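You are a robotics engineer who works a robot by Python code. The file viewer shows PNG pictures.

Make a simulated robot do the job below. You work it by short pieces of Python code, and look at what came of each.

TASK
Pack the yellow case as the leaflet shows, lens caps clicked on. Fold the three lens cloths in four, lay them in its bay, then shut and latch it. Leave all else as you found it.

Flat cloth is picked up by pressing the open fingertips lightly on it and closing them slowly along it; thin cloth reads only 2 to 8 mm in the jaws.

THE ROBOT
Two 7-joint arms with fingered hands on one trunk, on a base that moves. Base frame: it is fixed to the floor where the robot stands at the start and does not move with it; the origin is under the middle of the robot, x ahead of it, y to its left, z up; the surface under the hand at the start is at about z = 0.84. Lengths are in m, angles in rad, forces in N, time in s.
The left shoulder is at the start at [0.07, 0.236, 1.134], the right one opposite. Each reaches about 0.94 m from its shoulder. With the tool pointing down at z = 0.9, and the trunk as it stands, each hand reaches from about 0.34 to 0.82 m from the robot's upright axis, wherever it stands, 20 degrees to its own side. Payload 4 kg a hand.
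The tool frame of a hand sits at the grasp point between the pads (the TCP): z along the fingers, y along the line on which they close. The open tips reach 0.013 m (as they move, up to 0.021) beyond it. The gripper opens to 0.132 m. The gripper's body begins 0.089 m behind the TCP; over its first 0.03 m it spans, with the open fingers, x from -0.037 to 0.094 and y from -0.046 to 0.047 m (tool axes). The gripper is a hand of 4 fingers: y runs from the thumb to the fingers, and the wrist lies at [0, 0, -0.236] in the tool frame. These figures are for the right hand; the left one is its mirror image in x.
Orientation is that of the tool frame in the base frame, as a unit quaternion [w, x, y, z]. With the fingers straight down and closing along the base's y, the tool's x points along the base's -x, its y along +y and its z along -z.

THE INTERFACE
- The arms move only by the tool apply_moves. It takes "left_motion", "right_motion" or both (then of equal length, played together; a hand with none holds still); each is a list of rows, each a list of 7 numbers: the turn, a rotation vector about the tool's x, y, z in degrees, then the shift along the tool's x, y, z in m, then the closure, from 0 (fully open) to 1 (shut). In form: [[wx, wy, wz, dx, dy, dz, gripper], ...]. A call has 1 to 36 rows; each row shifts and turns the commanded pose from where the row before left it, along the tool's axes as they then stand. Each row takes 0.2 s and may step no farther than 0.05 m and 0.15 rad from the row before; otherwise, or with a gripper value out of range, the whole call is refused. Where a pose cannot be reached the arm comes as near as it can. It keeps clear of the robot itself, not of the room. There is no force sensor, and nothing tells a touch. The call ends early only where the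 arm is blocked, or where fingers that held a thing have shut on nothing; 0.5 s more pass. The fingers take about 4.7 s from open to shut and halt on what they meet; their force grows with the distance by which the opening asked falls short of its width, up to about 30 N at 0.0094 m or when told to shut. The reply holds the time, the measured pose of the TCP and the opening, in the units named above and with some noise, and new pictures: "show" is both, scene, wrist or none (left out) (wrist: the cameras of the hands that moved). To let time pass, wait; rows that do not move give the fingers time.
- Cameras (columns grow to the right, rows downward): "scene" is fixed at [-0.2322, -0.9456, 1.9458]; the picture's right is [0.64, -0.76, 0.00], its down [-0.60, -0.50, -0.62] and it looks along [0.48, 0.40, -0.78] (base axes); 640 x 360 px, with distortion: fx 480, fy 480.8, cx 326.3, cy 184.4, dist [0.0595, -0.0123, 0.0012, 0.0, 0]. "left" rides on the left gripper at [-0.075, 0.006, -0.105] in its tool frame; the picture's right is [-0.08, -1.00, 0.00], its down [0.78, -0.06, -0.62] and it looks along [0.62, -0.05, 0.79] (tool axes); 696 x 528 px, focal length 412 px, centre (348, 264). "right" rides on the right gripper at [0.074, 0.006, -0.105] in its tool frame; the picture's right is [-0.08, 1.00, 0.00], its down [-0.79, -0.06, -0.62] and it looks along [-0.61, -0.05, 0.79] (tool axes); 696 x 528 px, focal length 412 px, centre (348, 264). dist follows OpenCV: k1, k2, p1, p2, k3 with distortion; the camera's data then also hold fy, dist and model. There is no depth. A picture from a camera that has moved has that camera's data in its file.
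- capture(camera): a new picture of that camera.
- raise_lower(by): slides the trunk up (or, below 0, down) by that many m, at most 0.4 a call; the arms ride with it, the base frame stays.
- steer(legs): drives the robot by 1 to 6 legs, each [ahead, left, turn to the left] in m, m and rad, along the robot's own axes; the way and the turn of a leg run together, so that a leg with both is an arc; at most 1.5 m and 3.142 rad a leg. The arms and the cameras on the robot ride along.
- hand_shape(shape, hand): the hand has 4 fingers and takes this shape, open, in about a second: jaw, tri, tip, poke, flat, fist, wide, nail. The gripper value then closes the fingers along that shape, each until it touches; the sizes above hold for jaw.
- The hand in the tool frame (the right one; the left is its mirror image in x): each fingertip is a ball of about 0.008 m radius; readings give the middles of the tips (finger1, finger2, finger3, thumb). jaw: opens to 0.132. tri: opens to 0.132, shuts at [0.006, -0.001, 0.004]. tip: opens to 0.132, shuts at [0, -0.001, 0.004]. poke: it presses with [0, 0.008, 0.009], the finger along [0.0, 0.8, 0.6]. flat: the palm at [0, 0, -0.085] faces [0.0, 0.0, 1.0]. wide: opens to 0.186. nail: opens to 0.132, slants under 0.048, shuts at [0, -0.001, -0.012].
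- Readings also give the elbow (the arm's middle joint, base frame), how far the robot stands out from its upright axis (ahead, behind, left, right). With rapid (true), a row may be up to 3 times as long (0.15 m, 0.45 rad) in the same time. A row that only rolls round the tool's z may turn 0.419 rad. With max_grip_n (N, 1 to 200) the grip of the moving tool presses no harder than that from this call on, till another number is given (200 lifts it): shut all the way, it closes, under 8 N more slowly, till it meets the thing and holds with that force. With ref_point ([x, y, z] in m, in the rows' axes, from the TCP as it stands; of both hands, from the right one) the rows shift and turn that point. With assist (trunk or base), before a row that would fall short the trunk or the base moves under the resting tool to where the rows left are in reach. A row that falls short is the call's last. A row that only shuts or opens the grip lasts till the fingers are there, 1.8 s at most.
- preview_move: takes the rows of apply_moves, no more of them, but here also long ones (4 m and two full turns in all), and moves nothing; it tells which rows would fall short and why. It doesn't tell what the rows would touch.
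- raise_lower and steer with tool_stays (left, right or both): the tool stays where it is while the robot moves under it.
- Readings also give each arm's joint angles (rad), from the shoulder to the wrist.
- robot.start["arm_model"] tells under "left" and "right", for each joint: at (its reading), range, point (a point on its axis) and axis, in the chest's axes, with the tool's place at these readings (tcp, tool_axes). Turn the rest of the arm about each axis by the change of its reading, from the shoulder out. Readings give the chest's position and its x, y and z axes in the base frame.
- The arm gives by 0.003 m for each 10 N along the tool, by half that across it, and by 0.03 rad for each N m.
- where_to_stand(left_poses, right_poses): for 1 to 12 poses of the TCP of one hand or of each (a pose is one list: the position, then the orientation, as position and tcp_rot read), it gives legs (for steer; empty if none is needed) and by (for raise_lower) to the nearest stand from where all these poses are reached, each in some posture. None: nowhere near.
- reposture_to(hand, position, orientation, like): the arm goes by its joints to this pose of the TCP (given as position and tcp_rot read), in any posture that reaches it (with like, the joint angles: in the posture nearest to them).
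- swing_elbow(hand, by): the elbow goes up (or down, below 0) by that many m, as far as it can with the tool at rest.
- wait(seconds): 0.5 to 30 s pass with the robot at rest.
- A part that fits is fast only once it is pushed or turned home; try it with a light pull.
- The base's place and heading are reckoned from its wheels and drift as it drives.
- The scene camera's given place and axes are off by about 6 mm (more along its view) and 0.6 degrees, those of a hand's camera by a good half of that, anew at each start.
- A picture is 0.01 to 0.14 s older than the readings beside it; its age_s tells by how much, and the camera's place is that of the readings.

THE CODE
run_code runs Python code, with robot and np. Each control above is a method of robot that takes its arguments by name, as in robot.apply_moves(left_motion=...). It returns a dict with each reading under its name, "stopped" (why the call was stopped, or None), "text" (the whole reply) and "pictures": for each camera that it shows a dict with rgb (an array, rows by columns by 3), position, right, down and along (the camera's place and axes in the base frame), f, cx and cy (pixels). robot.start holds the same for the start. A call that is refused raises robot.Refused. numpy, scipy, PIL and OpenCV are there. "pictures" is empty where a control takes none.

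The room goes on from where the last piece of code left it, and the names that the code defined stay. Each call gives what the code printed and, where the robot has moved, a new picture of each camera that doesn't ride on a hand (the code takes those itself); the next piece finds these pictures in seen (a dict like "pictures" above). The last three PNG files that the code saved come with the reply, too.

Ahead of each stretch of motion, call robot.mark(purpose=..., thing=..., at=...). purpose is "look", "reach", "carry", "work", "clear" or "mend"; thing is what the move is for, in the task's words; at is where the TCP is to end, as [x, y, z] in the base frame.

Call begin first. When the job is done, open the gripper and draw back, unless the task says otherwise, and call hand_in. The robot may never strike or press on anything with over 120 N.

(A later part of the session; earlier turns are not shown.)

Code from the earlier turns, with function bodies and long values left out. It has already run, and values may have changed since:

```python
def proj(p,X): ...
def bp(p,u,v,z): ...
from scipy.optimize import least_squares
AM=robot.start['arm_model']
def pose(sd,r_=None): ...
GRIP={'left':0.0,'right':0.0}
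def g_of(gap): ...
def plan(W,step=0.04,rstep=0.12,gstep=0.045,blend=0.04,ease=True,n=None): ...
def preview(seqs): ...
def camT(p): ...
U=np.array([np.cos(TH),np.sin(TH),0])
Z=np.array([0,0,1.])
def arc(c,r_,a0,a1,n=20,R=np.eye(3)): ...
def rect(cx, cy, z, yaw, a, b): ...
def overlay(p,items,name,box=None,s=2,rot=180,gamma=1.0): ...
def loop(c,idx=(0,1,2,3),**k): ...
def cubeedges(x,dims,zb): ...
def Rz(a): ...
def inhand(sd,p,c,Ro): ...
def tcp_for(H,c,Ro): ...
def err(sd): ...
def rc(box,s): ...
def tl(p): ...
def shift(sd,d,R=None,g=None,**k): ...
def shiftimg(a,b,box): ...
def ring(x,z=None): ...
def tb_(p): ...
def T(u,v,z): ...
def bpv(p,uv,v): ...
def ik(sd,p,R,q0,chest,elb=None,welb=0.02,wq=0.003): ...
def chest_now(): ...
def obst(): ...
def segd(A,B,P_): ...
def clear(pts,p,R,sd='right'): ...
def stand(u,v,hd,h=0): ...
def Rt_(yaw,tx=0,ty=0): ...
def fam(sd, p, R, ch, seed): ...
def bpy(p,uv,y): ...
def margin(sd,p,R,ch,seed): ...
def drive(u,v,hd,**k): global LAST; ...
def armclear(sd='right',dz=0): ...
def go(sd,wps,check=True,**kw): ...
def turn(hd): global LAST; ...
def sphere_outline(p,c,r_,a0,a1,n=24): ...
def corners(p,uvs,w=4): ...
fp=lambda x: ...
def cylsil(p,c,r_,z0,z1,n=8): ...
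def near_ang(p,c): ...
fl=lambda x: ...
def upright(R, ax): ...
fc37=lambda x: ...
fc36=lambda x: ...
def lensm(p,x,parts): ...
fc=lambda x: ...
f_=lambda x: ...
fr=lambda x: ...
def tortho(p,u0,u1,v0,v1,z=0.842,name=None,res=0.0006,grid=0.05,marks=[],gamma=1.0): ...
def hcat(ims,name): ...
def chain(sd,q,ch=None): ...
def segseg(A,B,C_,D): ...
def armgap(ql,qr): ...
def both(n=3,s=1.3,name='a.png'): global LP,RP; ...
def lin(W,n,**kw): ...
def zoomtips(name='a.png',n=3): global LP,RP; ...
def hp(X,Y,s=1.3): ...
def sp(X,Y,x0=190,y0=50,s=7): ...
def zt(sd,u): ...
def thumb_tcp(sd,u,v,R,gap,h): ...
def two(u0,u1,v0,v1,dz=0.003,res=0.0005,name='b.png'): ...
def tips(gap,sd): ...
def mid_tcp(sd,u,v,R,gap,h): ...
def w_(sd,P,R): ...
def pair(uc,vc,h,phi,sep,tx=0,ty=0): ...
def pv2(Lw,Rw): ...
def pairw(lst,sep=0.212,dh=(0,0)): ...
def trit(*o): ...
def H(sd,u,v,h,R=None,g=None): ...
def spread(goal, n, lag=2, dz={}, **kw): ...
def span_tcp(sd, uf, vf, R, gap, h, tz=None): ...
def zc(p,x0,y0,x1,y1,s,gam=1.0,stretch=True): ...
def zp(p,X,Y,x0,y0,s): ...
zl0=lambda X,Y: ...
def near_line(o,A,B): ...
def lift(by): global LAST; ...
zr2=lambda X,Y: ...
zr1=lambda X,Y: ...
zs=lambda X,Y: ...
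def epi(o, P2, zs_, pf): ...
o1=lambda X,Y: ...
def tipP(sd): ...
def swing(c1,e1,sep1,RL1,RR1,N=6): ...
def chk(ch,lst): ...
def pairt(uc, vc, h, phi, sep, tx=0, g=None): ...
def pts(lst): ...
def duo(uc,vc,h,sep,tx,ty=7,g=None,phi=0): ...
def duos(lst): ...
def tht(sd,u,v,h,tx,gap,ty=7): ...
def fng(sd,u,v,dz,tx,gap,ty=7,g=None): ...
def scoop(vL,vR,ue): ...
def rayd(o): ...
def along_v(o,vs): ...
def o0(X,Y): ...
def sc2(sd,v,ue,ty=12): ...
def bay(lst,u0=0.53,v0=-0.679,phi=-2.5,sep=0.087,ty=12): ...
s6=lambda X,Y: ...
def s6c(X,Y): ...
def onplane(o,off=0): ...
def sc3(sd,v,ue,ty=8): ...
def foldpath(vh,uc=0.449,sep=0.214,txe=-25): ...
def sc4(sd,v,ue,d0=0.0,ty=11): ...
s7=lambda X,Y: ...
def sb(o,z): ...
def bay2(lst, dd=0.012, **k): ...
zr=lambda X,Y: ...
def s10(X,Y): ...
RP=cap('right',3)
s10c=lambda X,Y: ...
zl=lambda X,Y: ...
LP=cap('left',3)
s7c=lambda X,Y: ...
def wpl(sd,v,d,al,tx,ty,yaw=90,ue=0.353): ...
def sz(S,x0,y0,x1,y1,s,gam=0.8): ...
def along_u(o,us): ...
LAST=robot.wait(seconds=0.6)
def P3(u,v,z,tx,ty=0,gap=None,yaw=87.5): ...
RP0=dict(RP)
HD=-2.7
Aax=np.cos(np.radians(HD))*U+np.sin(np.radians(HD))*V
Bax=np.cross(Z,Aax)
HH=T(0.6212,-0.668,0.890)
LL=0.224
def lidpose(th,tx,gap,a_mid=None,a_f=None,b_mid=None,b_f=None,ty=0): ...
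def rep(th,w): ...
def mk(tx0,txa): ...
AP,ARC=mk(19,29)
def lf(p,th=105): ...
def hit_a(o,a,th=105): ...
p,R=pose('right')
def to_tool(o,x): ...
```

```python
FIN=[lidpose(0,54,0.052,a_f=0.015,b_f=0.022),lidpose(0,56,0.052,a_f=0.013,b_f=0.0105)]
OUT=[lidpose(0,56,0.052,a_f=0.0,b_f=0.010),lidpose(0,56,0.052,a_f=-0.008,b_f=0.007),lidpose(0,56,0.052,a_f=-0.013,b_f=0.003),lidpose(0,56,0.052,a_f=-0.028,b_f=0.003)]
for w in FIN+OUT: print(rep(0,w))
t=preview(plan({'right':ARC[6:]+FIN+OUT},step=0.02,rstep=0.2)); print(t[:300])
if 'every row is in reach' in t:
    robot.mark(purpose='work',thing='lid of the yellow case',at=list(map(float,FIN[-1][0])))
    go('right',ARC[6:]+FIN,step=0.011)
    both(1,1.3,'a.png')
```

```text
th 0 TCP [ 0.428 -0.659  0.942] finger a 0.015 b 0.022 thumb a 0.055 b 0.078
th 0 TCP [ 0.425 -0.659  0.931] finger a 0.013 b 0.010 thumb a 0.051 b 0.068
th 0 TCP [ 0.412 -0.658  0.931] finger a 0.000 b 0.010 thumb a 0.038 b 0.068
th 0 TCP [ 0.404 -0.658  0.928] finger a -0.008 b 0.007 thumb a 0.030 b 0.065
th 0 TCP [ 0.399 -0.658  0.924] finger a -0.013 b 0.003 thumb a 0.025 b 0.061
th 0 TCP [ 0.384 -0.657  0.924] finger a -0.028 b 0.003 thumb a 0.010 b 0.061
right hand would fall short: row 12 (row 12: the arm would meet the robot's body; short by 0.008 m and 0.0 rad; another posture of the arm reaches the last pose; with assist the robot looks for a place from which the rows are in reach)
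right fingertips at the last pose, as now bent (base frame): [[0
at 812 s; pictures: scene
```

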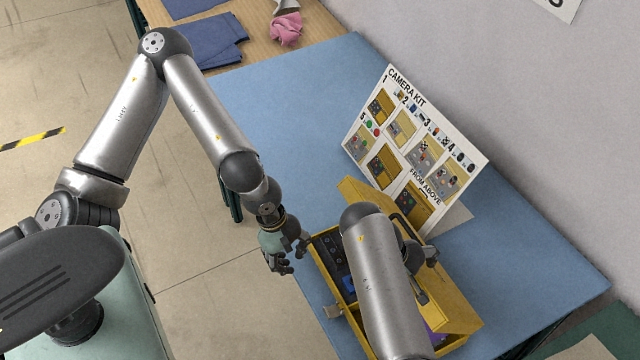

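```python
def mk2(txe,ty=0):
    A2=[]
    for th in [45,35,25,15]:
        tx=np.interp(th,[5,55],[txe,28.9]); rho=np.radians(tx-(90-th)); gap=0.052+max(0,abs(np.degrees(rho))-28)*0.0007
        amid=0.017+(gap+0.017)/2*abs(np.sin(rho))
        A2.append(lidpose(th,tx,gap,a_mid=amid,ty=ty))
    g_=gap+0.002
    F=[lidpose(0,txe-1,g_,a_f=0.015,b_f=0.022,ty=ty),lidpose(0,txe,g_,a_f=0.013,b_f=0.0105,ty=ty)]
    O=[lidpose(0,txe,g_,a_f=a,b_f=b,ty=ty) for a,b in [(0,0.010),(-0.008,0.007),(-0.013,0.003),(-0.028,0.003)]]
    return A2,F,O
for txe in (56,52,48,44):
    A2,F,O=mk2(txe)
    s_=plan({'right':A2+F+O},step=0.02,rstep=0.2)
    t=preview(s_); print(txe,len(s_['right']),t[:230].replace('\n',' | '))
print([np.round(tb_(w[0]),3) for w in s_['right']][10:13])
print(LAST['right_elbow'] if 'right_elbow' in LAST else LAST.keys())
```

```text
56 12 right hand would fall short: row 12 (row 12: the arm would meet the robot's body; short by 0.007 m and 0.0 rad; another posture of the arm reaches the last pose; with assist the robot looks for a place from which the rows are in r
52 12 every row is in reach | right fingertips at the last pose, as now bent (base frame): [[0.098, -0.765, 0.894], [0.107, -0.744, 0.893], [0.117, -0.723, 0.894], [0.146, -0.761, 0.95]]
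48 12 every row is in reach | right fingertips at the last pose, as now bent (base frame): [[0.099, -0.766, 0.895], [0.108, -0.744, 0.894], [0.118, -0.724, 0.895], [0.151, -0.763, 0.948]]
44 12 every row is in reach | right fingertips at the last pose, as now bent (base frame): [[0.1, -0.766, 0.896], [0.109, -0.745, 0.895], [0.119, -0.724, 0.895], [0.155, -0.765, 0.945]]
[array([ 0.402, -0.658,  0.922]), array([ 0.393, -0.657,  0.922])]
[-0.0889, -0.942, 1.4101]
at 812 s; pictures: scene
```

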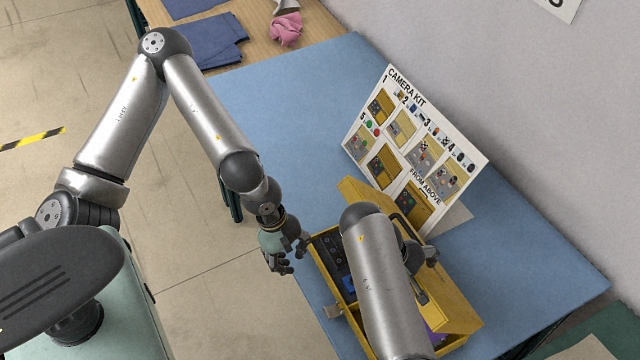

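```python
A2,F,O=mk2(52)
robot.mark(purpose='work',thing='lid of the yellow case',at=list(map(float,F[-1][0])))
go('right',A2+F,step=0.011)
both(1,1.3,'a.png')
```

```text
right at [ 0.162  -0.7673  0.9315] err mm [1.2 1.8 0.3] rot err deg [ 0.36 -0.19  0.02] gap 0.0534 q [2.007, -0.079, -2.353, 2.238, -1.33, -0.794, 0.88]
t 815.8 chest [-0.2971, -0.5046, 1.2349] stopped: None
at 816 s; pictures: scene, a.png
```

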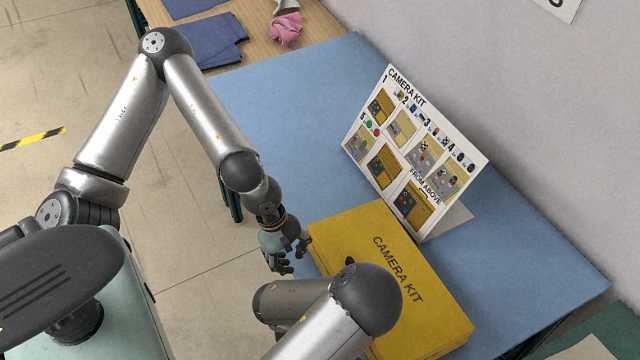

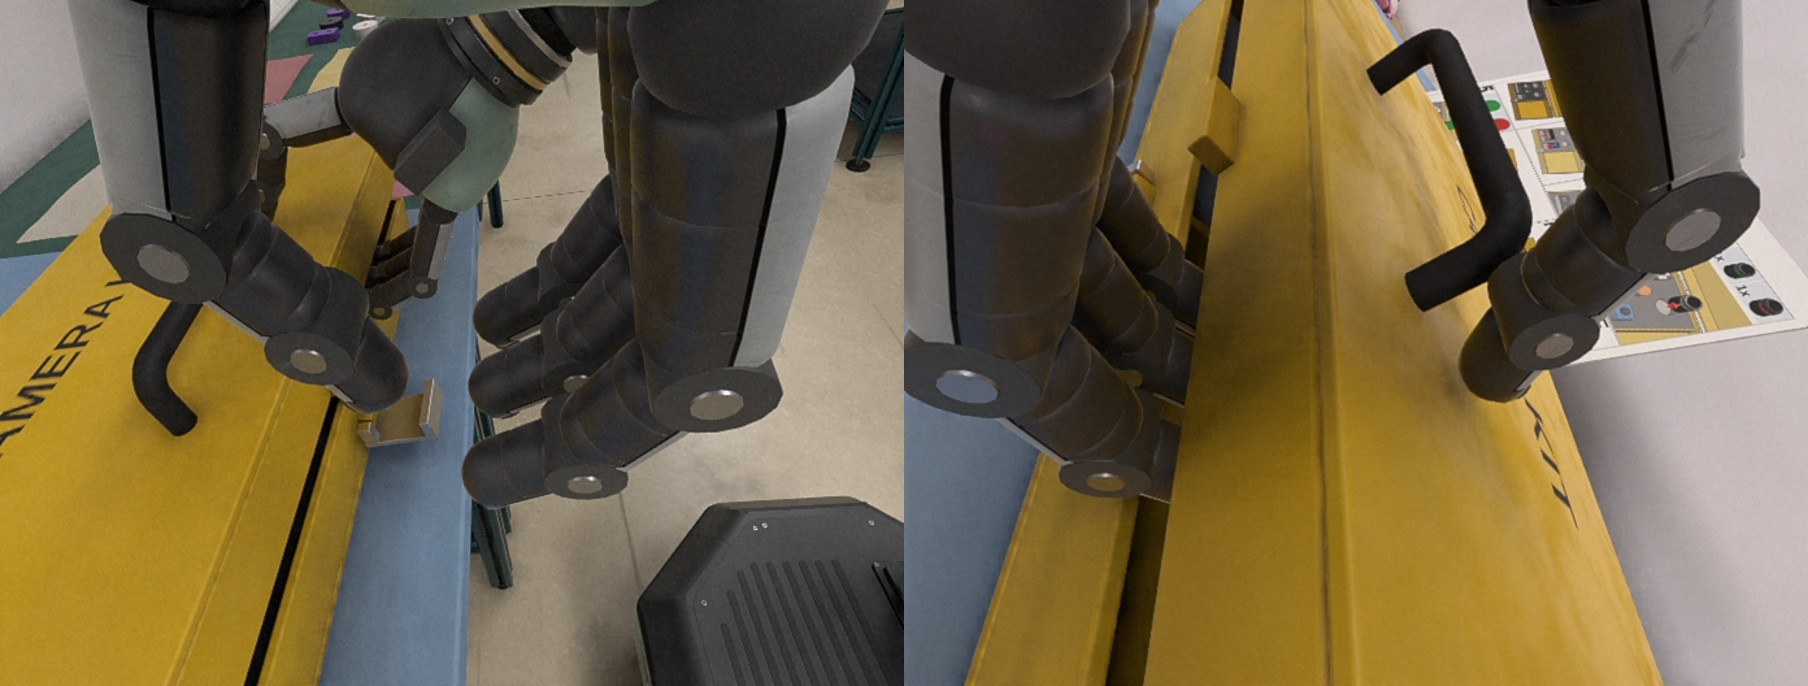

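```python
LP1=dict(LP); RP1=dict(RP)
robot.mark(purpose='work',thing='lid of the yellow case',at=list(map(float,O[-1][0])))
go('right',O,step=0.005)
both(2,1.3,'a.png')
```

```text
right at [ 0.1236 -0.7507  0.9243] err mm [0.3 1.8 0.6] rot err deg [-0.02 -0.19 -0.13] gap 0.0534 q [2.019, -0.253, -2.381, 2.328, -1.424, -0.75, 1.176]
t 818.1 chest [-0.2975, -0.5038, 1.2342] stopped: None
at 818 s; pictures: scene, a.png
```

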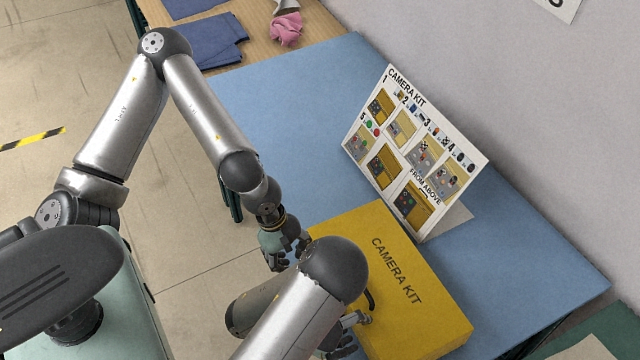

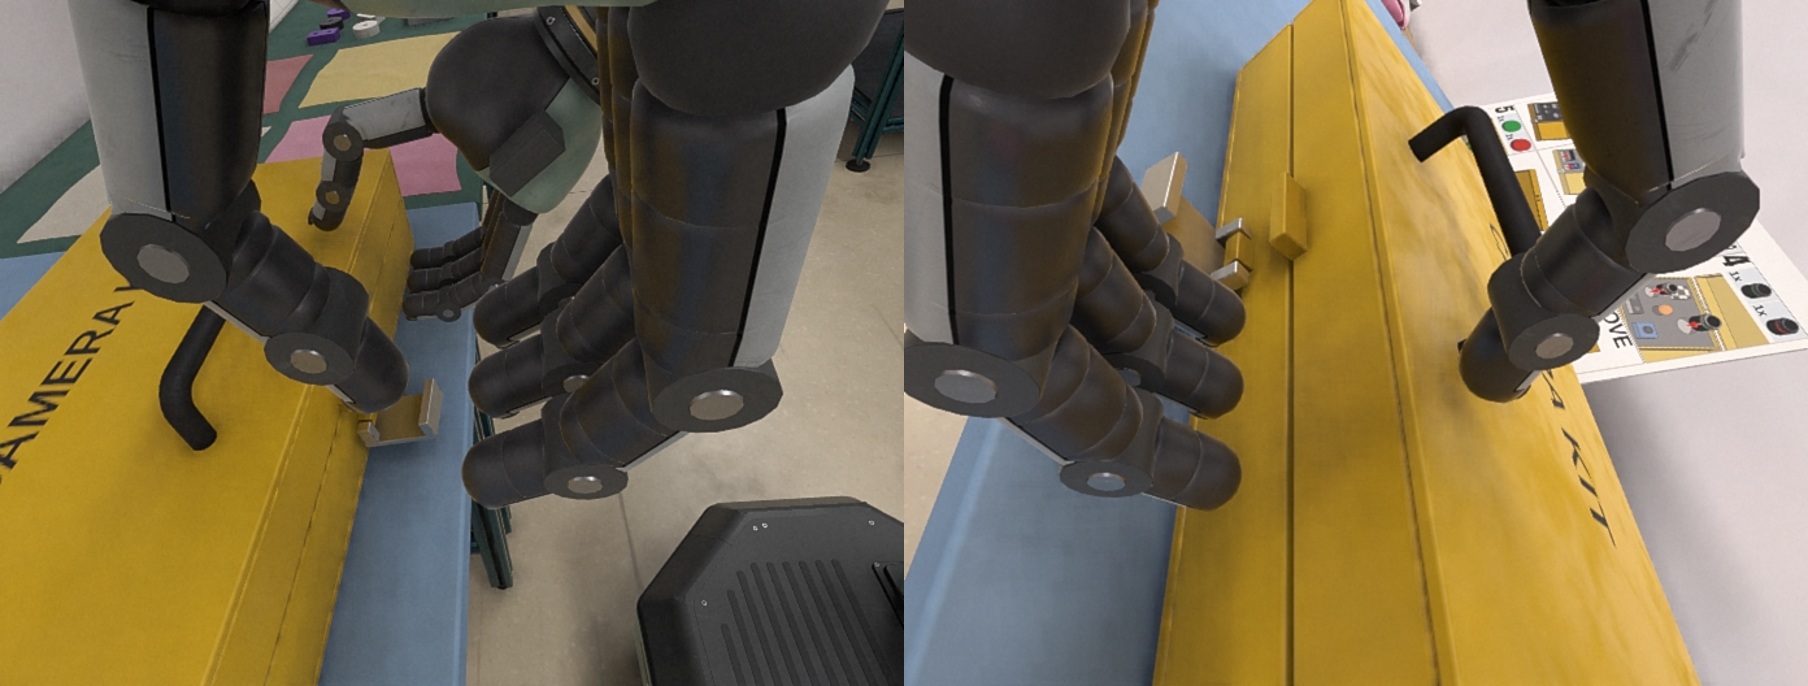

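```python
LP2=dict(LP); RP2=dict(RP)
A=zc(LP,255,275,355,360,9,0.7); B=zc(RP,170,100,325,245,5.3,0.7)
hcat([A,B],'b.png'); print(A.size,B.size)
```

```text
(900, 765) (821, 768)
at 818 s; pictures: b.png
```

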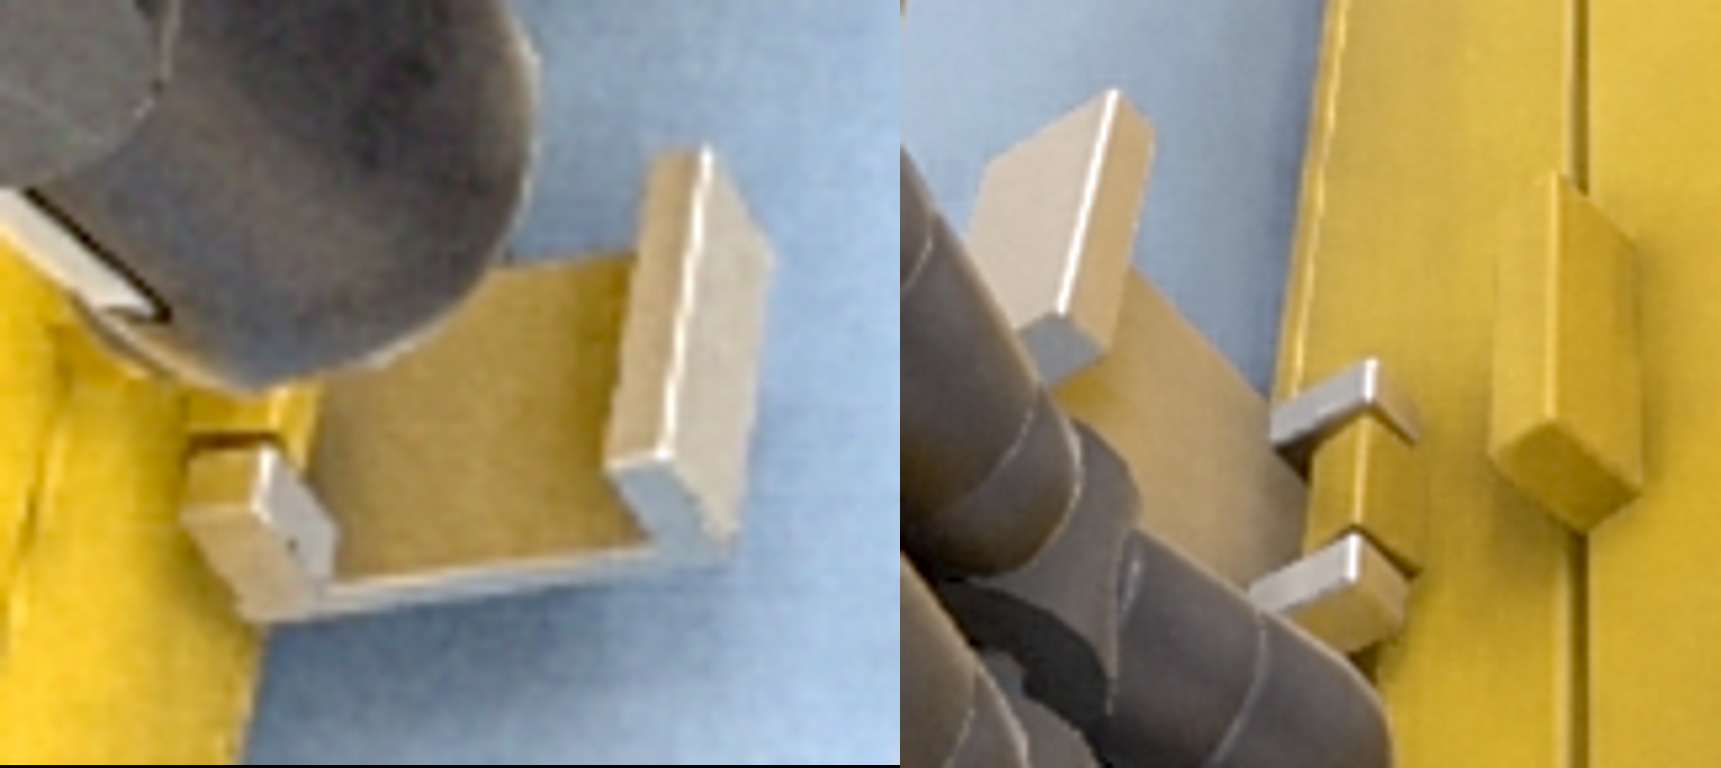

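```python
LPs=dict(LP); LPs['position']=(np.array(LP['position'])-0.004*U+0.006*Z).tolist()
def cf(p): 
    q=T(*p)-HH; return np.round([LL+q@Aax,q@Bax,p[2]],4)   # a (inward from the front face), b (left), z
zl=lambda X,Y:zp(LPs,X,Y,255,275,9); zr=lambda X,Y:zp(RP,X-900,Y,170,100,5.3)
for nm,a,b in [('hook top out L',(665,458),(1112,92)),('hook top out R',(707,148),(1062,312)),('hook top in L',(610,467),(1153,130)),('hook top in R',(652,152),(1105,355)),('hook bot out L',(733,562),(990,163)),('ear top out L',(262,510),(1372,360)),('ear top out R',(270,445),(1368,400))]:
    p_,e=trit(zl(*a),zr(*b)); print(nm,p_,e,cf(p_))
def hit_b(o,b):
    c,r_=rayd(o); s=((HH+b*Bax-c)@Bax)/(r_@Bax); return cf(tb_(c+s*r_))
def hit_af(o,a):
    c,r_=rayd(o); s=((HH+(a-LL)*Aax-c)@Aax)/(r_@Aax); return cf(tb_(c+s*r_))
for X,Y in [(1493,462),(1553,418),(1641,490),(1588,533)]: print('catch',hit_b(zr(X,Y),0.063))
print('wall foot',[cf(tb_(bp(*hp(X,Y),0.844))) for X,Y in [(1236,70),(1222,180),(1172,550),(1155,680)]])
print('table edge',[cf(tb_(bp(*hp(X,Y),0.844))) for X,Y in [(1005,425),(915,615)]])
print('seam',[hit_af(hp(X,Y),-0.003) for X,Y in [(1292,30),(1291,400),(1290,680)]])
print('lid top edge',[hit_af(hp(X,Y),-0.003) for X,Y in [(1348,60),(1405,400),(1448,680)]])
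hl=lambda X,Y:(LPs,)+hp(X,Y)[1:]
p_,e=trit(hl(202,438),hp(1418,149)); print('handle foot L',p_,e,cf(p_))
p_,e=trit(hl(175,390),hp(1468,119)); print('handle bend L',p_,e,cf(p_))
p,R=pose('right')
print('finger check',[ (np.round(proj(LPs,p+R@np.array(v)),1)) for v in LAST['right_fingertips']])
```

```text
hook top out L [ 0.3593 -0.5557  0.8789] [0.0005 0.0005] [-0.0429  0.0998  0.8789]
hook top out R [ 0.3578 -0.5864  0.8793] [0.0006 0.0006] [-0.043   0.0691  0.8793]
hook top in L [ 0.3639 -0.5556  0.8783] [0.0004 0.0004] [-0.0383  0.1002  0.8783]
hook top in R [ 0.3625 -0.5869  0.8786] [0.0007 0.0007] [-0.0382  0.0688  0.8786]
hook bot out L [ 0.3567 -0.5553  0.865 ] [0.0003 0.0003] [-0.0455  0.1001  0.865 ]
ear top out L [ 0.3936 -0.557   0.8738] [0.0003 0.0003] [-0.0086  0.1002  0.8738]
ear top out R [ 0.3935 -0.5631  0.8739] [0.0006 0.0006] [-0.0084  0.0941  0.8739]
catch [-0.0144  0.063   0.8969]
catch [-0.0144  0.063   0.9036]
catch [-0.0042  0.063   0.9037]
catch [-0.0036  0.063   0.8972]
wall foot [array([0.0005, 0.2826, 0.844 ]), array([0.0008, 0.1642, 0.844 ]), array([ 0.0001, -0.02  ,  0.844 ]), array([ 0.0002, -0.0528,  0.844 ])]
table edge [array([-0.054 ,  0.0006,  0.844 ]), array([-0.0573, -0.0438,  0.844 ])]
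seam [array([-0.003 ,  0.2513,  0.8965]), array([-0.003 ,  0.0081,  0.8952]), array([-0.003 , -0.0592,  0.8948])]
lid top edge [array([-0.003 ,  0.1671,  0.9295]), array([-0.003 , -0.0081,  0.9315]), array([-0.003 , -0.0638,  0.9314])]
handle foot L [ 0.4445 -0.5149  0.9351] [0.0008 0.0008] [0.0403 0.1446 0.9351]
handle bend L [ 0.4437 -0.5198  0.9611] [0.0015 0.0015] [0.0397 0.1397 0.9611]
finger check [array([369.9, 325.9]), array([372.7, 307.7]), array([376.3, 289.1]), array([443.9, 360.2])]
at 818 s; pictures: none, as the robot has not moved
```

```python
def CP(a,b,z): 
    q=HH+(a-LL)*Aax+b*Bax; return np.array([q[0],q[1],z])
def lat(a,z,tx,gap=0.03,b=0.0845):
    R=Rt_(90+HD,tx=tx); return (CP(a,b,z)-R@np.array([0,gap/2+0.008,0.005]),R,g_of(gap))
def prs(a,z,tx,b=0.087,ty=0,yaw=0,g=1.0):
    R=Rt_(90+HD+yaw,tx=tx,ty=ty); return (CP(a,b,z)-R@np.array([0,0,0.005]),R,g)
qL=np.array(LAST['left_joint angles']); qR=np.array(LAST['right_joint angles'])
print(np.round(AM['right']['range'],2))
for h in (0.0,0.1):
  for u in (-0.16,-0.20,-0.24):
    for v in (-0.577,-0.52,-0.46):
        ch=stand(u,v,0,h)
        m=[margin('right',*lat(a,z,tx)[:2],ch,qR)[0] for a,z,tx in [(-0.07,0.855,62),(-0.02,0.904,70)]]
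        ml=[margin('left',*prs(0.12,z,15,ty=8)[:2],ch,qL)[0] for z in (0.93,1.0)]
        print(h,u,v,np.round(m,2),np.round(ml,2))
```

```text
[[-1.15  2.97]
 [-0.4   2.57]
 [-2.57  2.57]
 [ 0.03  2.51]
 [-1.47  1.47]
 [-2.01  2.01]
 [-3.    3.  ]]
0.0 -0.16 -0.577 [-0.14 -0.11] [0.4 0.4]
0.0 -0.16 -0.52 [-0.08 -0.04] [0.36 0.31]
0.0 -0.16 -0.46 [-0.04 -0.05] [0.16 0.11]
0.0 -0.2 -0.577 [-0.01  0.03] [0.4  0.35]
0.0 -0.2 -0.52 [0.06 0.04] [0.23 0.17]
0.0 -0.2 -0.46 [0.05 0.04] [ 0.02 -0.01]
0.0 -0.24 -0.577 [0.11 0.09] [0.2  0.05]
0.0 -0.24 -0.52 [0.13 0.12] [-0.04 -0.15]
0.0 -0.24 -0.46 [0.13 0.15] [-0.36 -0.43]
0.1 -0.16 -0.577 [-0.15 -0.17] [0.4 0.4]
0.1 -0.16 -0.52 [-0.18 -0.21] [0.38 0.37]
0.1 -0.16 -0.46 [-0.25 -0.27] [0.18 0.17]
0.1 -0.2 -0.577 [-0.09 -0.12] [0.4 0.4]
0.1 -0.2 -0.52 [-0.11 -0.13] [0.24 0.24]
0.1 -0.2 -0.46 [-0.13 -0.15] [0.02 0.02]
0.1 -0.24 -0.577 [-0.01 -0.02] [0.2  0.22]
0.1 -0.24 -0.52 [ 0.01 -0.01] [-0.01 -0.01]
0.1 -0.24 -0.46 [0.02 0.4 ] [-0.43 -0.36]
at 818 s; pictures: none, as the robot has not moved
```

```python
PK_=np.array([0,0.008,0.005])
def pk(a,z,tx,b=0.0845,yaw=0):
    R=Rt_(90+HD+yaw,tx=tx); return (CP(a,b,z)-R@PK_,R,None)
for u in (-0.16,-0.19,-0.22):
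    for v in (-0.577,-0.53):
        ch=stand(u,v,0,0.1)
        m=[margin('right',*pk(a,z,tx)[:2],ch,qR) for a,z,tx in [(-0.075,0.858,40),(-0.02,0.904,50),(-0.02,0.904,56)]]
        ml=[margin('left',*prs(0.12,z,15,ty=8)[:2],ch,qL)[0] for z in (0.93,1.0)]
        print(u,v,np.round([x[0] for x in m],2),np.round(ml,2),np.round(m[-1][1],2))
```

```text
-0.16 -0.577 [0.21 0.19 0.08] [0.4 0.4] [ 1.91 -0.29 -2.31  1.97 -1.38 -0.72  0.89]
-0.16 -0.53 [0.26 0.22 0.09] [0.4 0.4] [ 1.92 -0.2  -2.36  2.08 -1.37 -0.8   0.91]
-0.19 -0.577 [0.27 0.24 0.14] [0.4 0.4] [ 1.87 -0.2  -2.28  1.89 -1.33 -0.77  0.71]
-0.19 -0.53 [0.3  0.28 0.17] [0.33 0.31] [ 1.89 -0.09 -2.33  2.   -1.3  -0.84  0.7 ]
-0.22 -0.577 [0.32 0.3  0.2 ] [0.35 0.34] [ 1.83 -0.12 -2.24  1.81 -1.26 -0.8   0.52]
-0.22 -0.53 [0.34 0.33 0.25] [0.2  0.19] [ 1.85 -0.   -2.28  1.92 -1.21 -0.87  0.49]
at 818 s; pictures: none, as the robot has not moved
```

```python
robot.mark(purpose='reach',thing='latch of the yellow case',at=list(map(float,pk(-0.075,0.858,40)[0])))
r=drive(-0.195,-0.555,0)
LAST=robot.hand_shape(shape='poke',hand='right'); GRIP['right']=0
print(LAST['right_fingertips'], LAST['text'][-900:])
both(2,1.3,'a.png')
```

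```text
leg [-0.0979  0.0228] -0.00700980142279789 now [-0.1958 -0.5545  0.    ] -0.4005088764320346 None
left [ 0.2291 -0.4537  1.0089] [2.147, 0.597, -1.918, 2.321, -1.161, 0.152, 0.096]
right [ 0.2887 -0.6355  0.9246] [2.019, -0.253, -2.381, 2.327, -1.422, -0.75, 1.173]
[[0.0225, 0.0104, -0.0321], [0.0004, 0.0128, -0.029], [-0.023, 0.0092, -0.0304], [0.0, 0.002, 0.0021]] -0.099]
left_finger_gap: 0.0145
left_shape: jaw
left_fingertips: [[-0.023, 0.0145, 0.0054], [-0.0006, 0.0156, 0.0043], [0.0227, 0.0143, 0.0049], [0.0001, -0.0164, 0.0043]]
left_joint angles: [2.149, 0.597, -1.918, 2.323, -1.161, 0.152, 0.098]
left_elbow: [0.073, -0.19, 1.3908]
right_position: [0.0394, -0.6972, 0.9246]
right_tcp_rot: [0.238, -0.488, 0.755, -0.368]
right_finger_gap: 0.0
right_shape: poke
right_fingertips: [[0.0225, 0.0104, -0.0321], [0.0004, 0.0128, -0.029], [-0.023, 0.0092, -0.0304], [0.0, 0.002, 0.0021]]
right_joint angles: [2.019, -0.253, -2.381, 2.328, -1.424, -0.75, 1.176]
right_elbow: [-0.078, -0.7031, 1.3579]
trunk travel left (down, up): [-0.714, 0.226]
robot x, y, heading: [-0.383, -0.4463, -0.377]
stands out: [0.5, 0.29, 0.48, 0.3]
chest position: [-0.3796, -0.447, 1.2342]
chest axes: [[0.9305, -0.3663, -0.0031], [0.3662, 0.9305, -0.0009], [0.0032, -0.0003, 1.0]]
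at 821 s; pictures: scene, a.png
```

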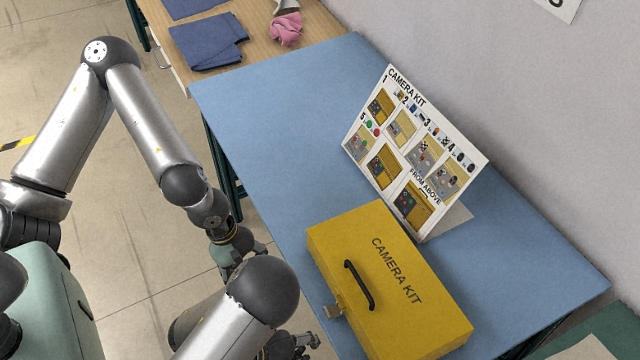

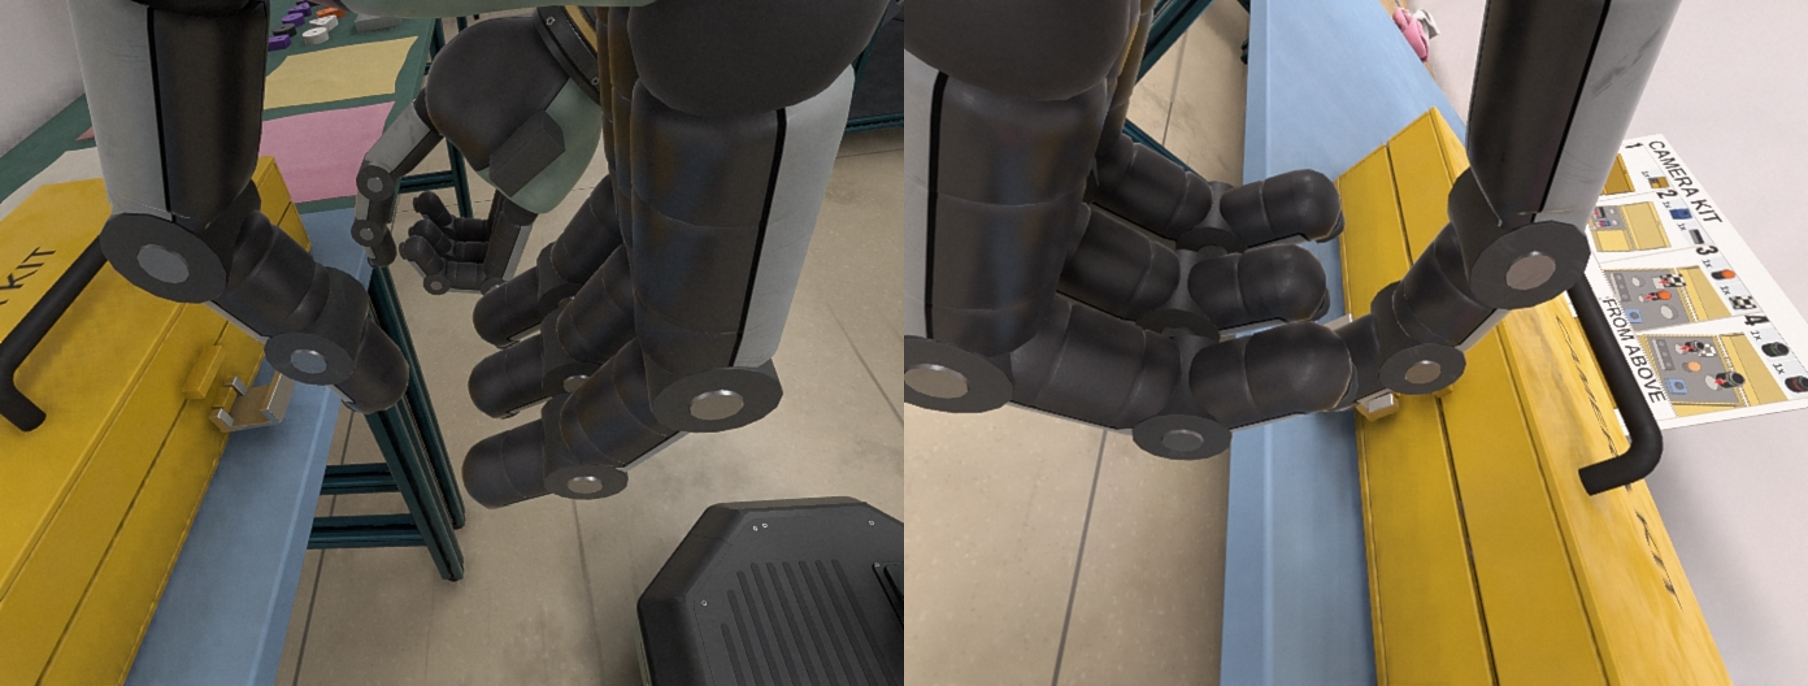

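```python
print('wall foot',[cf(tb_(bp(*hp(X,Y),0.844))) for X,Y in [(1340,180),(1358,440),(1377,680)]])
print('table edge',[cf(tb_(bp(*hp(X,Y),0.844))) for X,Y in [(1275,100),(1262,520),(1258,680)]])
print('seam',[hit_af(hp(X,Y),0.0) for X,Y in [(1387,146),(1452,470),(1493,680)]])
print('lid corner',hit_af(hp(1434,108),0.0))
print('prev corner', hit_af((RP2,)+hp(1292,24)[1:],0.0), hit_af((RP2,)+hp(1291,400)[1:],0.0))
A=zc(LP,130,250,240,345,7,0.7); B=zc(RP,310,220,440,340,5.5,0.7); hcat([A,B],'b.png'); print(A.size)
def pf(a,z,tx,b=0.0845,roll=180):
    R=Rt_(90+HD,tx=tx)@Rz(roll); return (CP(a,b,z)-R@np.array([0,0.002,0.002]),R,None)
for sg in (1,-1):
    W=[pf(-0.115,0.905,48,0.05,sg*60),pf(-0.11,0.885,45,0.07,sg*120),pf(-0.10,0.866,42,0.0845,sg*180),pf(-0.045,0.856,42),pf(-0.02,0.904,52)]
    print(sg,preview(plan({'right':W},step=0.05,rstep=0.3))[:200])
```

```text
wall foot [array([0.0097, 0.2921, 0.844 ]), array([0.0017, 0.0673, 0.844 ]), array([-0.0005, -0.0353,  0.844 ])]
table edge [array([-0.0606,  0.3104,  0.844 ]), array([-0.0625,  0.0121,  0.844 ]), array([-0.0624, -0.037 ,  0.844 ])]
seam [array([0.    , 0.2753, 0.8929]), array([0.    , 0.0342, 0.892 ]), array([ 0.    , -0.0412,  0.8914])]
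lid corner [0.     0.2791 0.9321]
prev corner [0.     0.2699 0.8937] [0.     0.0107 0.8924]
(770, 665)
1 right hand would fall short: row 9, 10, 11, 12, 13, 14 (row 9: joint 5, 7 at its end (1 is at the shoulder); short by 0.006 m and 0.227 rad; another posture of the arm reaches the last pose; with assi
-1 every row is in reach
right fingertips at the last pose, as now bent (base frame): [[0.138, -0.642, 0.931], [0.133, -0.665, 0.931], [0.12, -0.684, 0.929], [0.149, -0.672, 0.904]]
at 821 s; pictures: scene, b.png
```

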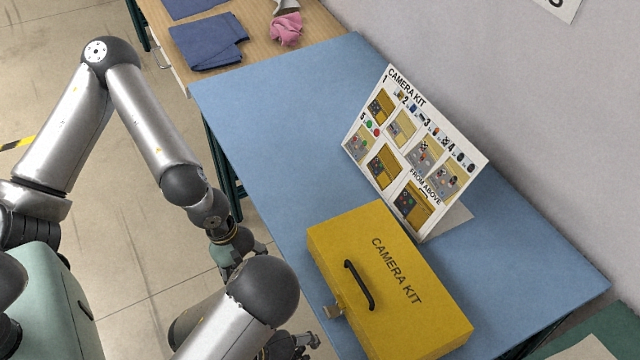

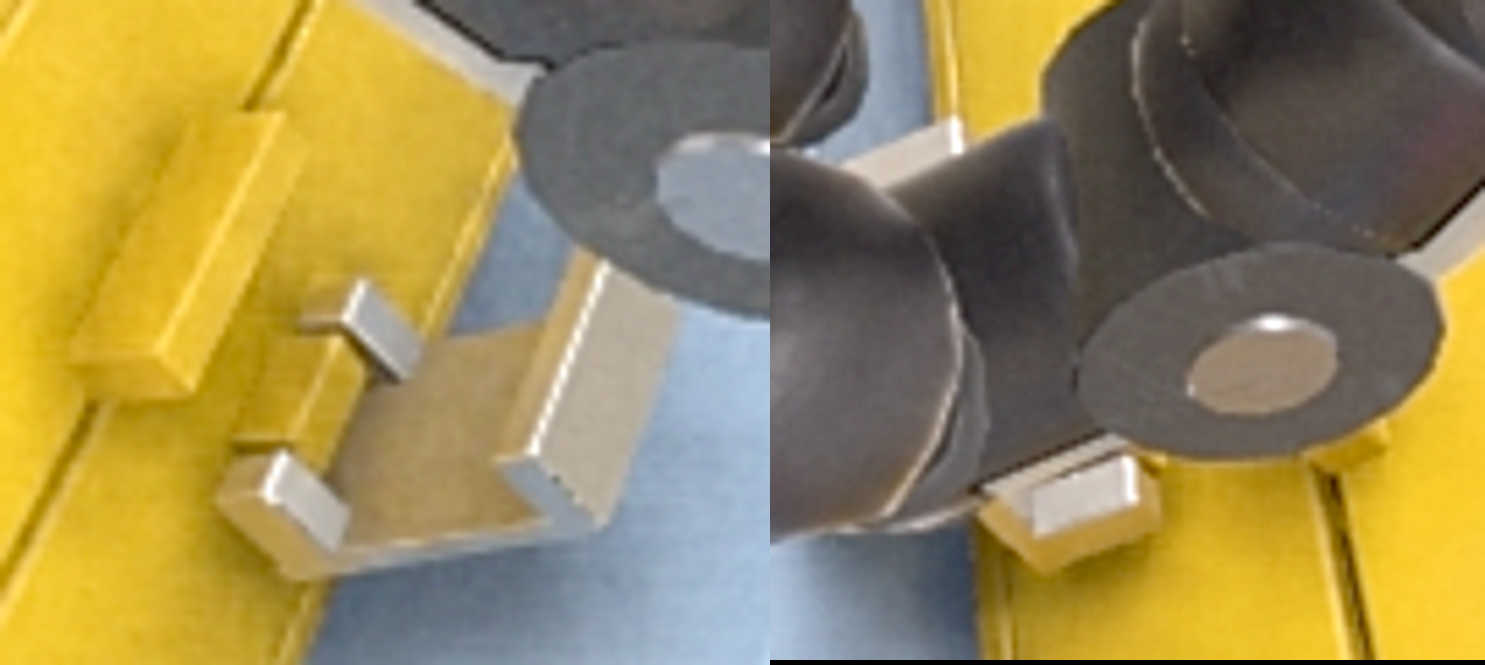

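```python
WR=[pf(-0.115,0.905,48,0.05,-60),pf(-0.108,0.885,45,0.07,-120),pf(-0.085,0.860,42,0.0845,-180)]
WL=[prs(-0.03,1.015,12,0.17,6,g=0.93),prs(0.08,1.005,15,0.11,8,g=0.97),prs(0.125,0.955,15,0.088,8,g=1.0)]
robot.mark(purpose='reach',thing='latch of the yellow case',at=list(map(float,WR[-1][0])))
go(None,(WL,WR),step=0.022,rstep=0.14,max_grip_n=200)
both(2,1.3,'a.png')
```

```text
left at [ 0.2817 -0.7266  0.9601] err mm [-0.1 -0.9  0.3] rot err deg [ 0.13 -0.02  0.31] gap 0.0 q [1.838, -0.017, -2.1, 0.965, -0.988, 0.365, -0.506]
right at [ 0.0872 -0.6436  0.8605] err mm [0.5 0.2 0.4] rot err deg [0.17 0.24 0.21] gap 0.0 q [1.866, -0.15, -2.286, 2.019, -1.192, -0.648, -2.471]
t 827.4 chest [-0.3789, -0.4484, 1.2333] stopped: None
at 827 s; pictures: scene, a.png
```

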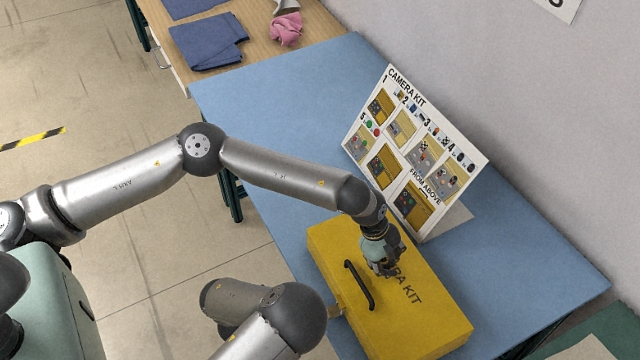

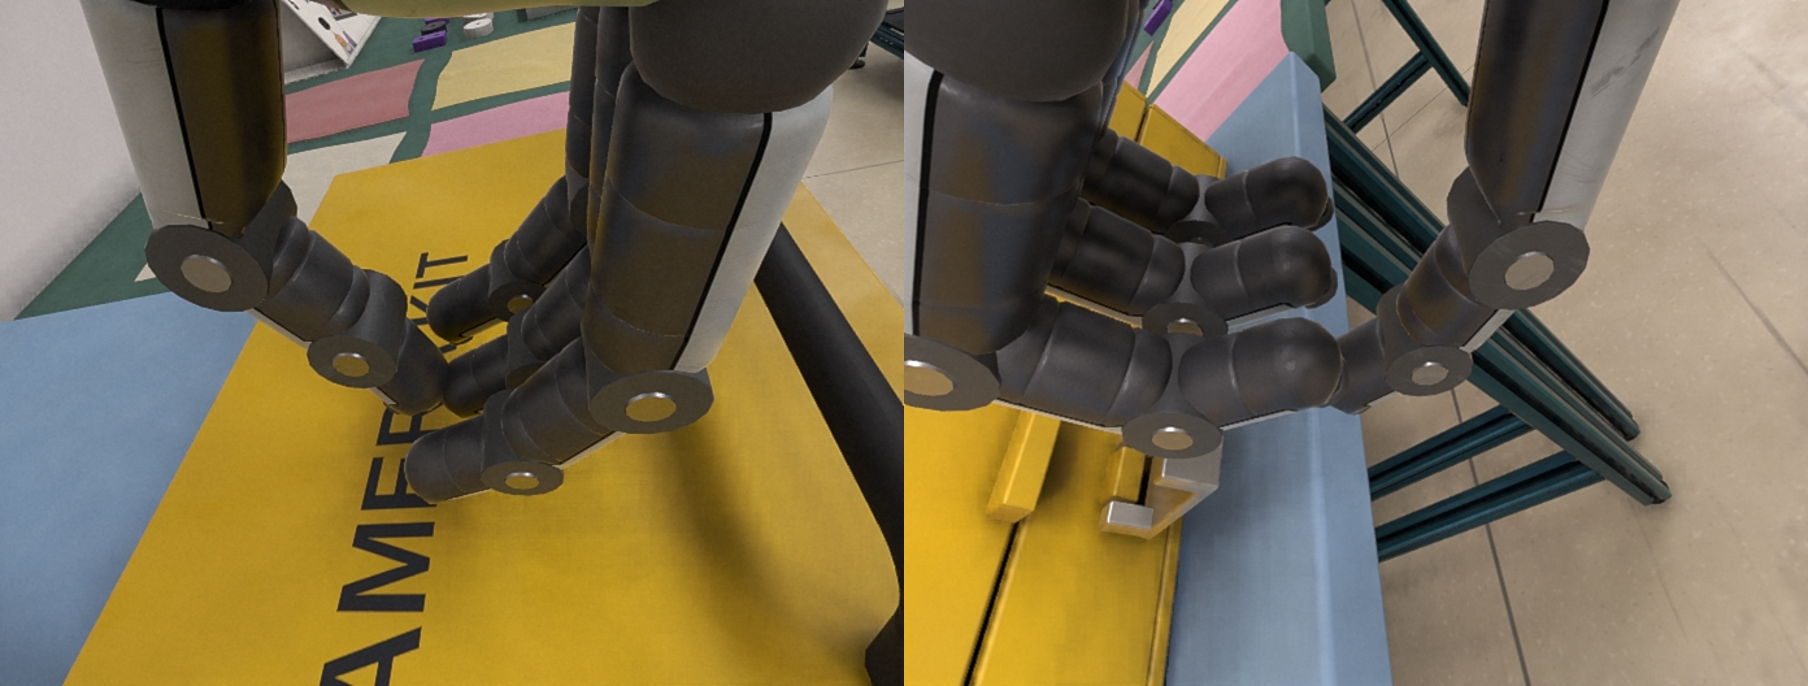

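```python
zc(RP,55,290,290,430,6.5,0.7).save('b.png')
print(LAST['right_fingertips'])
```

```text
[[0.0229, 0.012, -0.0333], [-0.0005, 0.0106, -0.0326], [-0.0228, 0.0109, -0.0333], [-0.0005, 0.0001, 0.0042]]
at 827 s; pictures: b.png
```

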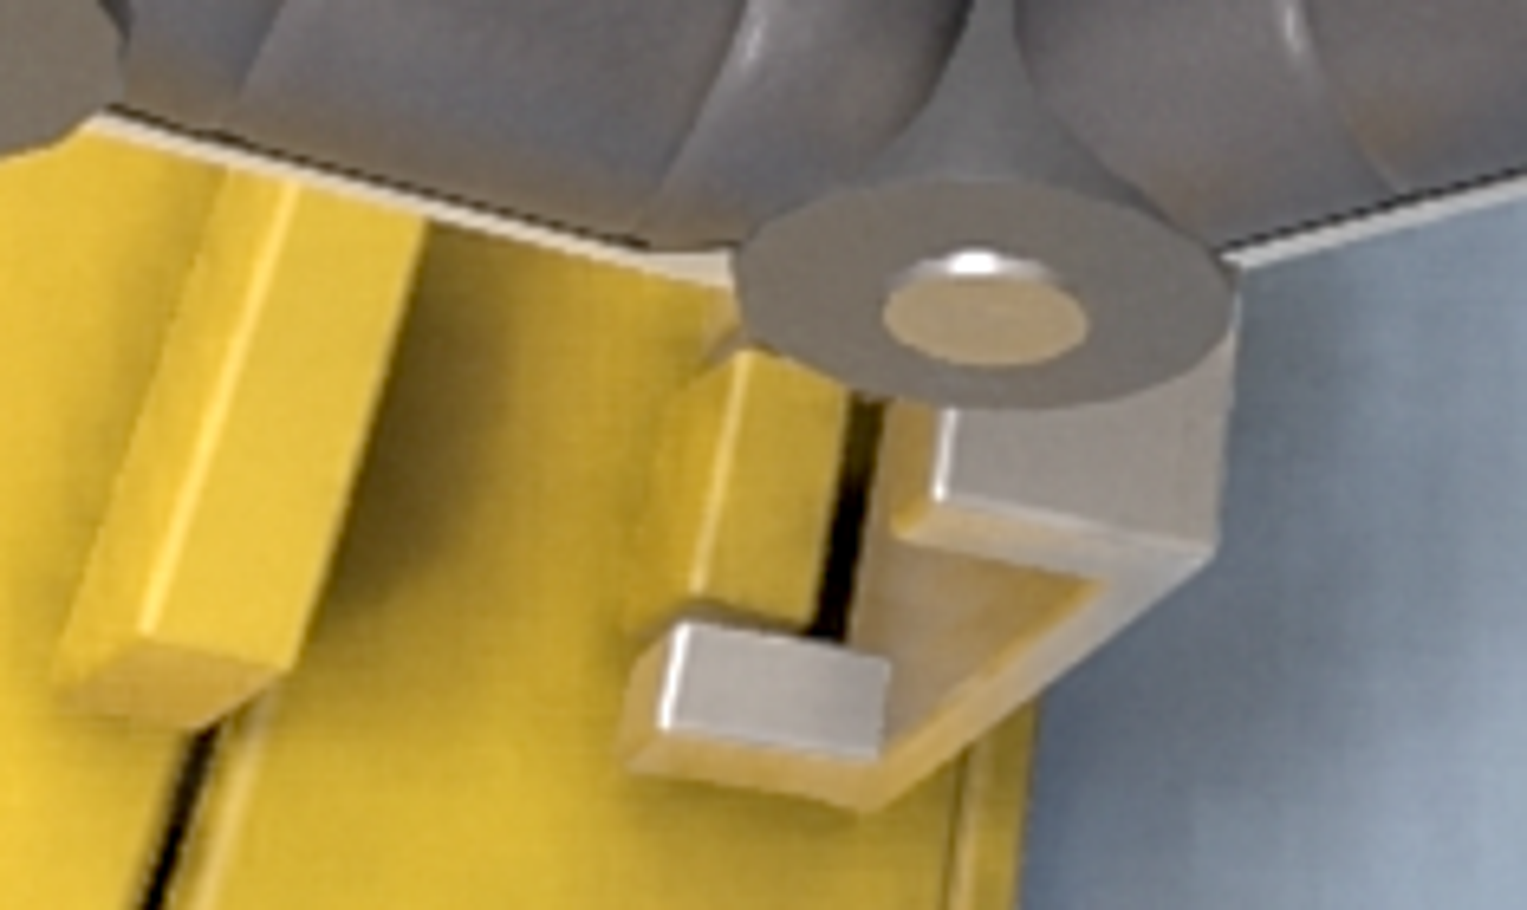

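```python
zq=lambda X,Y:zp(RP,X,Y,55,290,6.5)
P_=[((-0.0429,0.0998,0.8789),zq(937,500)),((-0.0383,0.1002,0.8783),zq(895,535)),((-0.0455,0.1001,0.865),zq(1215,550)),((-0.0086,0.1002,0.8738),zq(665,728)),((-0.0084,0.0941,0.8739),zq(683,620))]
def res(x):
    out=[]
    for (a,b,z),o in P_:
        out+=list(np.array(proj(RP,CP(a+x[0],b+x[1],z+x[2])))-np.array(o[1:]))
    for X,Y in [(1182,525),(1168,680),(1227,162)]:
        h=cf(tb_(bp(*hp(X,Y),0.844+x[2]))); out.append((h[0]-x[0])*1500*(0.3 if Y<200 else 1))
    return np.array(out)
o=least_squares(res,[0,0,0],x_scale=0.001,diff_step=None,jac='3-point') if False else None
best=None
for db in np.arange(-0.012,0.0121,0.001):
    for da in np.arange(-0.01,0.0101,0.001):
        for dz in np.arange(-0.01,0.0101,0.001):
            c=0
            for (a,b,z),ob in P_:
                c+=((np.array(proj(RP,CP(a+da,b+db,z+dz)))-np.array(ob[1:]))**2).sum()
            if best is None or c<best[0]: best=(c,da,db,dz)
print(best,np.round(res(best[1:]),1))
for b in (0.097,0.100,0.103,0.106):
    print(b,[hit_b(ob,b)[[0,2]] for _,ob in P_[:4]],[hit_b(zq(X,Y),b+0.002)[[0,2]] for X,Y in [(145,635),(292,668),(190,728)]], hit_b(zq(875,808),b)[[0,2]], hit_b(zq(628,768),b)[[0,2]])
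for z in (0.840,0.844,0.848):
    print(z,[cf(tb_(bp(*hp(X,Y),z))) for X,Y in [(1182,525),(1168,680),(1227,162),(1322,500)]])
```

```text
(np.float64(4.779593992025935), np.float64(0.0009999999999999905), np.float64(0.0010000000000000113), np.float64(0.0009999999999999905)) [-0.8  1.3 -0.5  0.1  0.3 -0.3 -0.8 -0.6 -0.8 -0.9  4.5  1.2  0.5]
0.097 [array([-0.0336,  0.8754]), array([-0.0286,  0.8747]), array([-0.037 ,  0.8606]), array([0.0027, 0.8703])] [array([0.0002, 0.8995]), array([0.0004, 0.8921]), array([0.0117, 0.8926])] [0.0081 0.8532] [0.0099 0.8688]
0.1 [array([-0.0394,  0.8787]), array([-0.0347,  0.8781]), array([-0.0427,  0.8646]), array([-0.0049,  0.8739])] [array([-0.0075,  0.9016]), array([-0.0073,  0.8946]), array([0.0034, 0.8951])] [0.0002 0.8576] [0.0019 0.8724]
0.103 [array([-0.0453,  0.882 ]), array([-0.0408,  0.8814]), array([-0.0484,  0.8686]), array([-0.0126,  0.8774])] [array([-0.0153,  0.9038]), array([-0.0151,  0.8972]), array([-0.005 ,  0.8976])] [-0.0077  0.862 ] [-0.0061  0.876 ]
0.106 [array([-0.0512,  0.8853]), array([-0.0469,  0.8847]), array([-0.0541,  0.8726]), array([-0.0202,  0.8809])] [array([-0.023,  0.906]), array([-0.0229,  0.8997]), array([-0.0133,  0.9002])] [-0.0156  0.8663] [-0.0141  0.8796]
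0.84 [array([0.0121, 0.0887, 0.84  ]), array([0.0098, 0.1352, 0.84  ]), array([ 0.01  , -0.1281,  0.84  ]), array([-0.0557,  0.1017,  0.84  ])]
0.844 [array([0.0057, 0.0914, 0.844 ]), array([0.0034, 0.1361, 0.844 ]), array([ 0.0036, -0.1169,  0.844 ]), array([-0.0595,  0.1039,  0.844 ])]
0.848 [array([-0.0008,  0.0941,  0.848 ]), array([-0.003,  0.137,  0.848]), array([-0.0028, -0.1057,  0.848 ]), array([-0.0633,  0.1061,  0.848 ])]
at 827 s; pictures: none, as the robot has not moved
```

```python
def pf(a,z,tx,b=0.0855,roll=-180):
    R=Rt_(90+HD,tx=tx)@Rz(roll); return (CP(a,b,z)-R@np.array([0,0.0,0.004]),R,None)
WR=[pf(-0.062,0.8565,42),pf(-0.042,0.857,42),pf(-0.0434,0.871,44),pf(-0.0412,0.884,47),pf(-0.0344,0.896,50)]
WL=[prs(0.125,z,15,0.088,8) for z in (0.944,0.937,0.934,0.932,0.931)]
robot.mark(purpose='work',thing='latch of the yellow case',at=list(map(float,pf(-0.022,0.903,53)[0])))
go(None,(WL,WR),step=0.006)
both(2,1.3,'a.png')
print(LAST['right_fingertips'],LAST['left_fingertips'])
```

```text
left at [ 0.2806 -0.7261  0.9423] err mm [-1.2 -0.4  6.5] rot err deg [ 0.41 -0.26  0.26] gap 0.0 q [1.805, -0.023, -2.107, 0.955, -0.969, 0.34, -0.506]
right at [ 0.133  -0.6639  0.8982] err mm [-0.2 -0.6 -0.4] rot err deg [-0.16  0.24  0.09] gap 0.0 q [1.915, -0.147, -2.309, 1.965, -1.201, -0.712, -2.501]
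t 831.5 chest [-0.3804, -0.4475, 1.2332] stopped: None
[[0.0229, 0.012, -0.0333], [-0.0005, 0.0106, -0.0326], [-0.0228, 0.0109, -0.0333], [-0.0005, 0.0001, 0.0042]] [[-0.0231, -0.0011, 0.0031], [-0.0007, 0.006, 0.0034], [0.0225, 0.0014, 0.0058], [0.0, -0.007, 0.0021]]
at 832 s; pictures: scene, a.png
```

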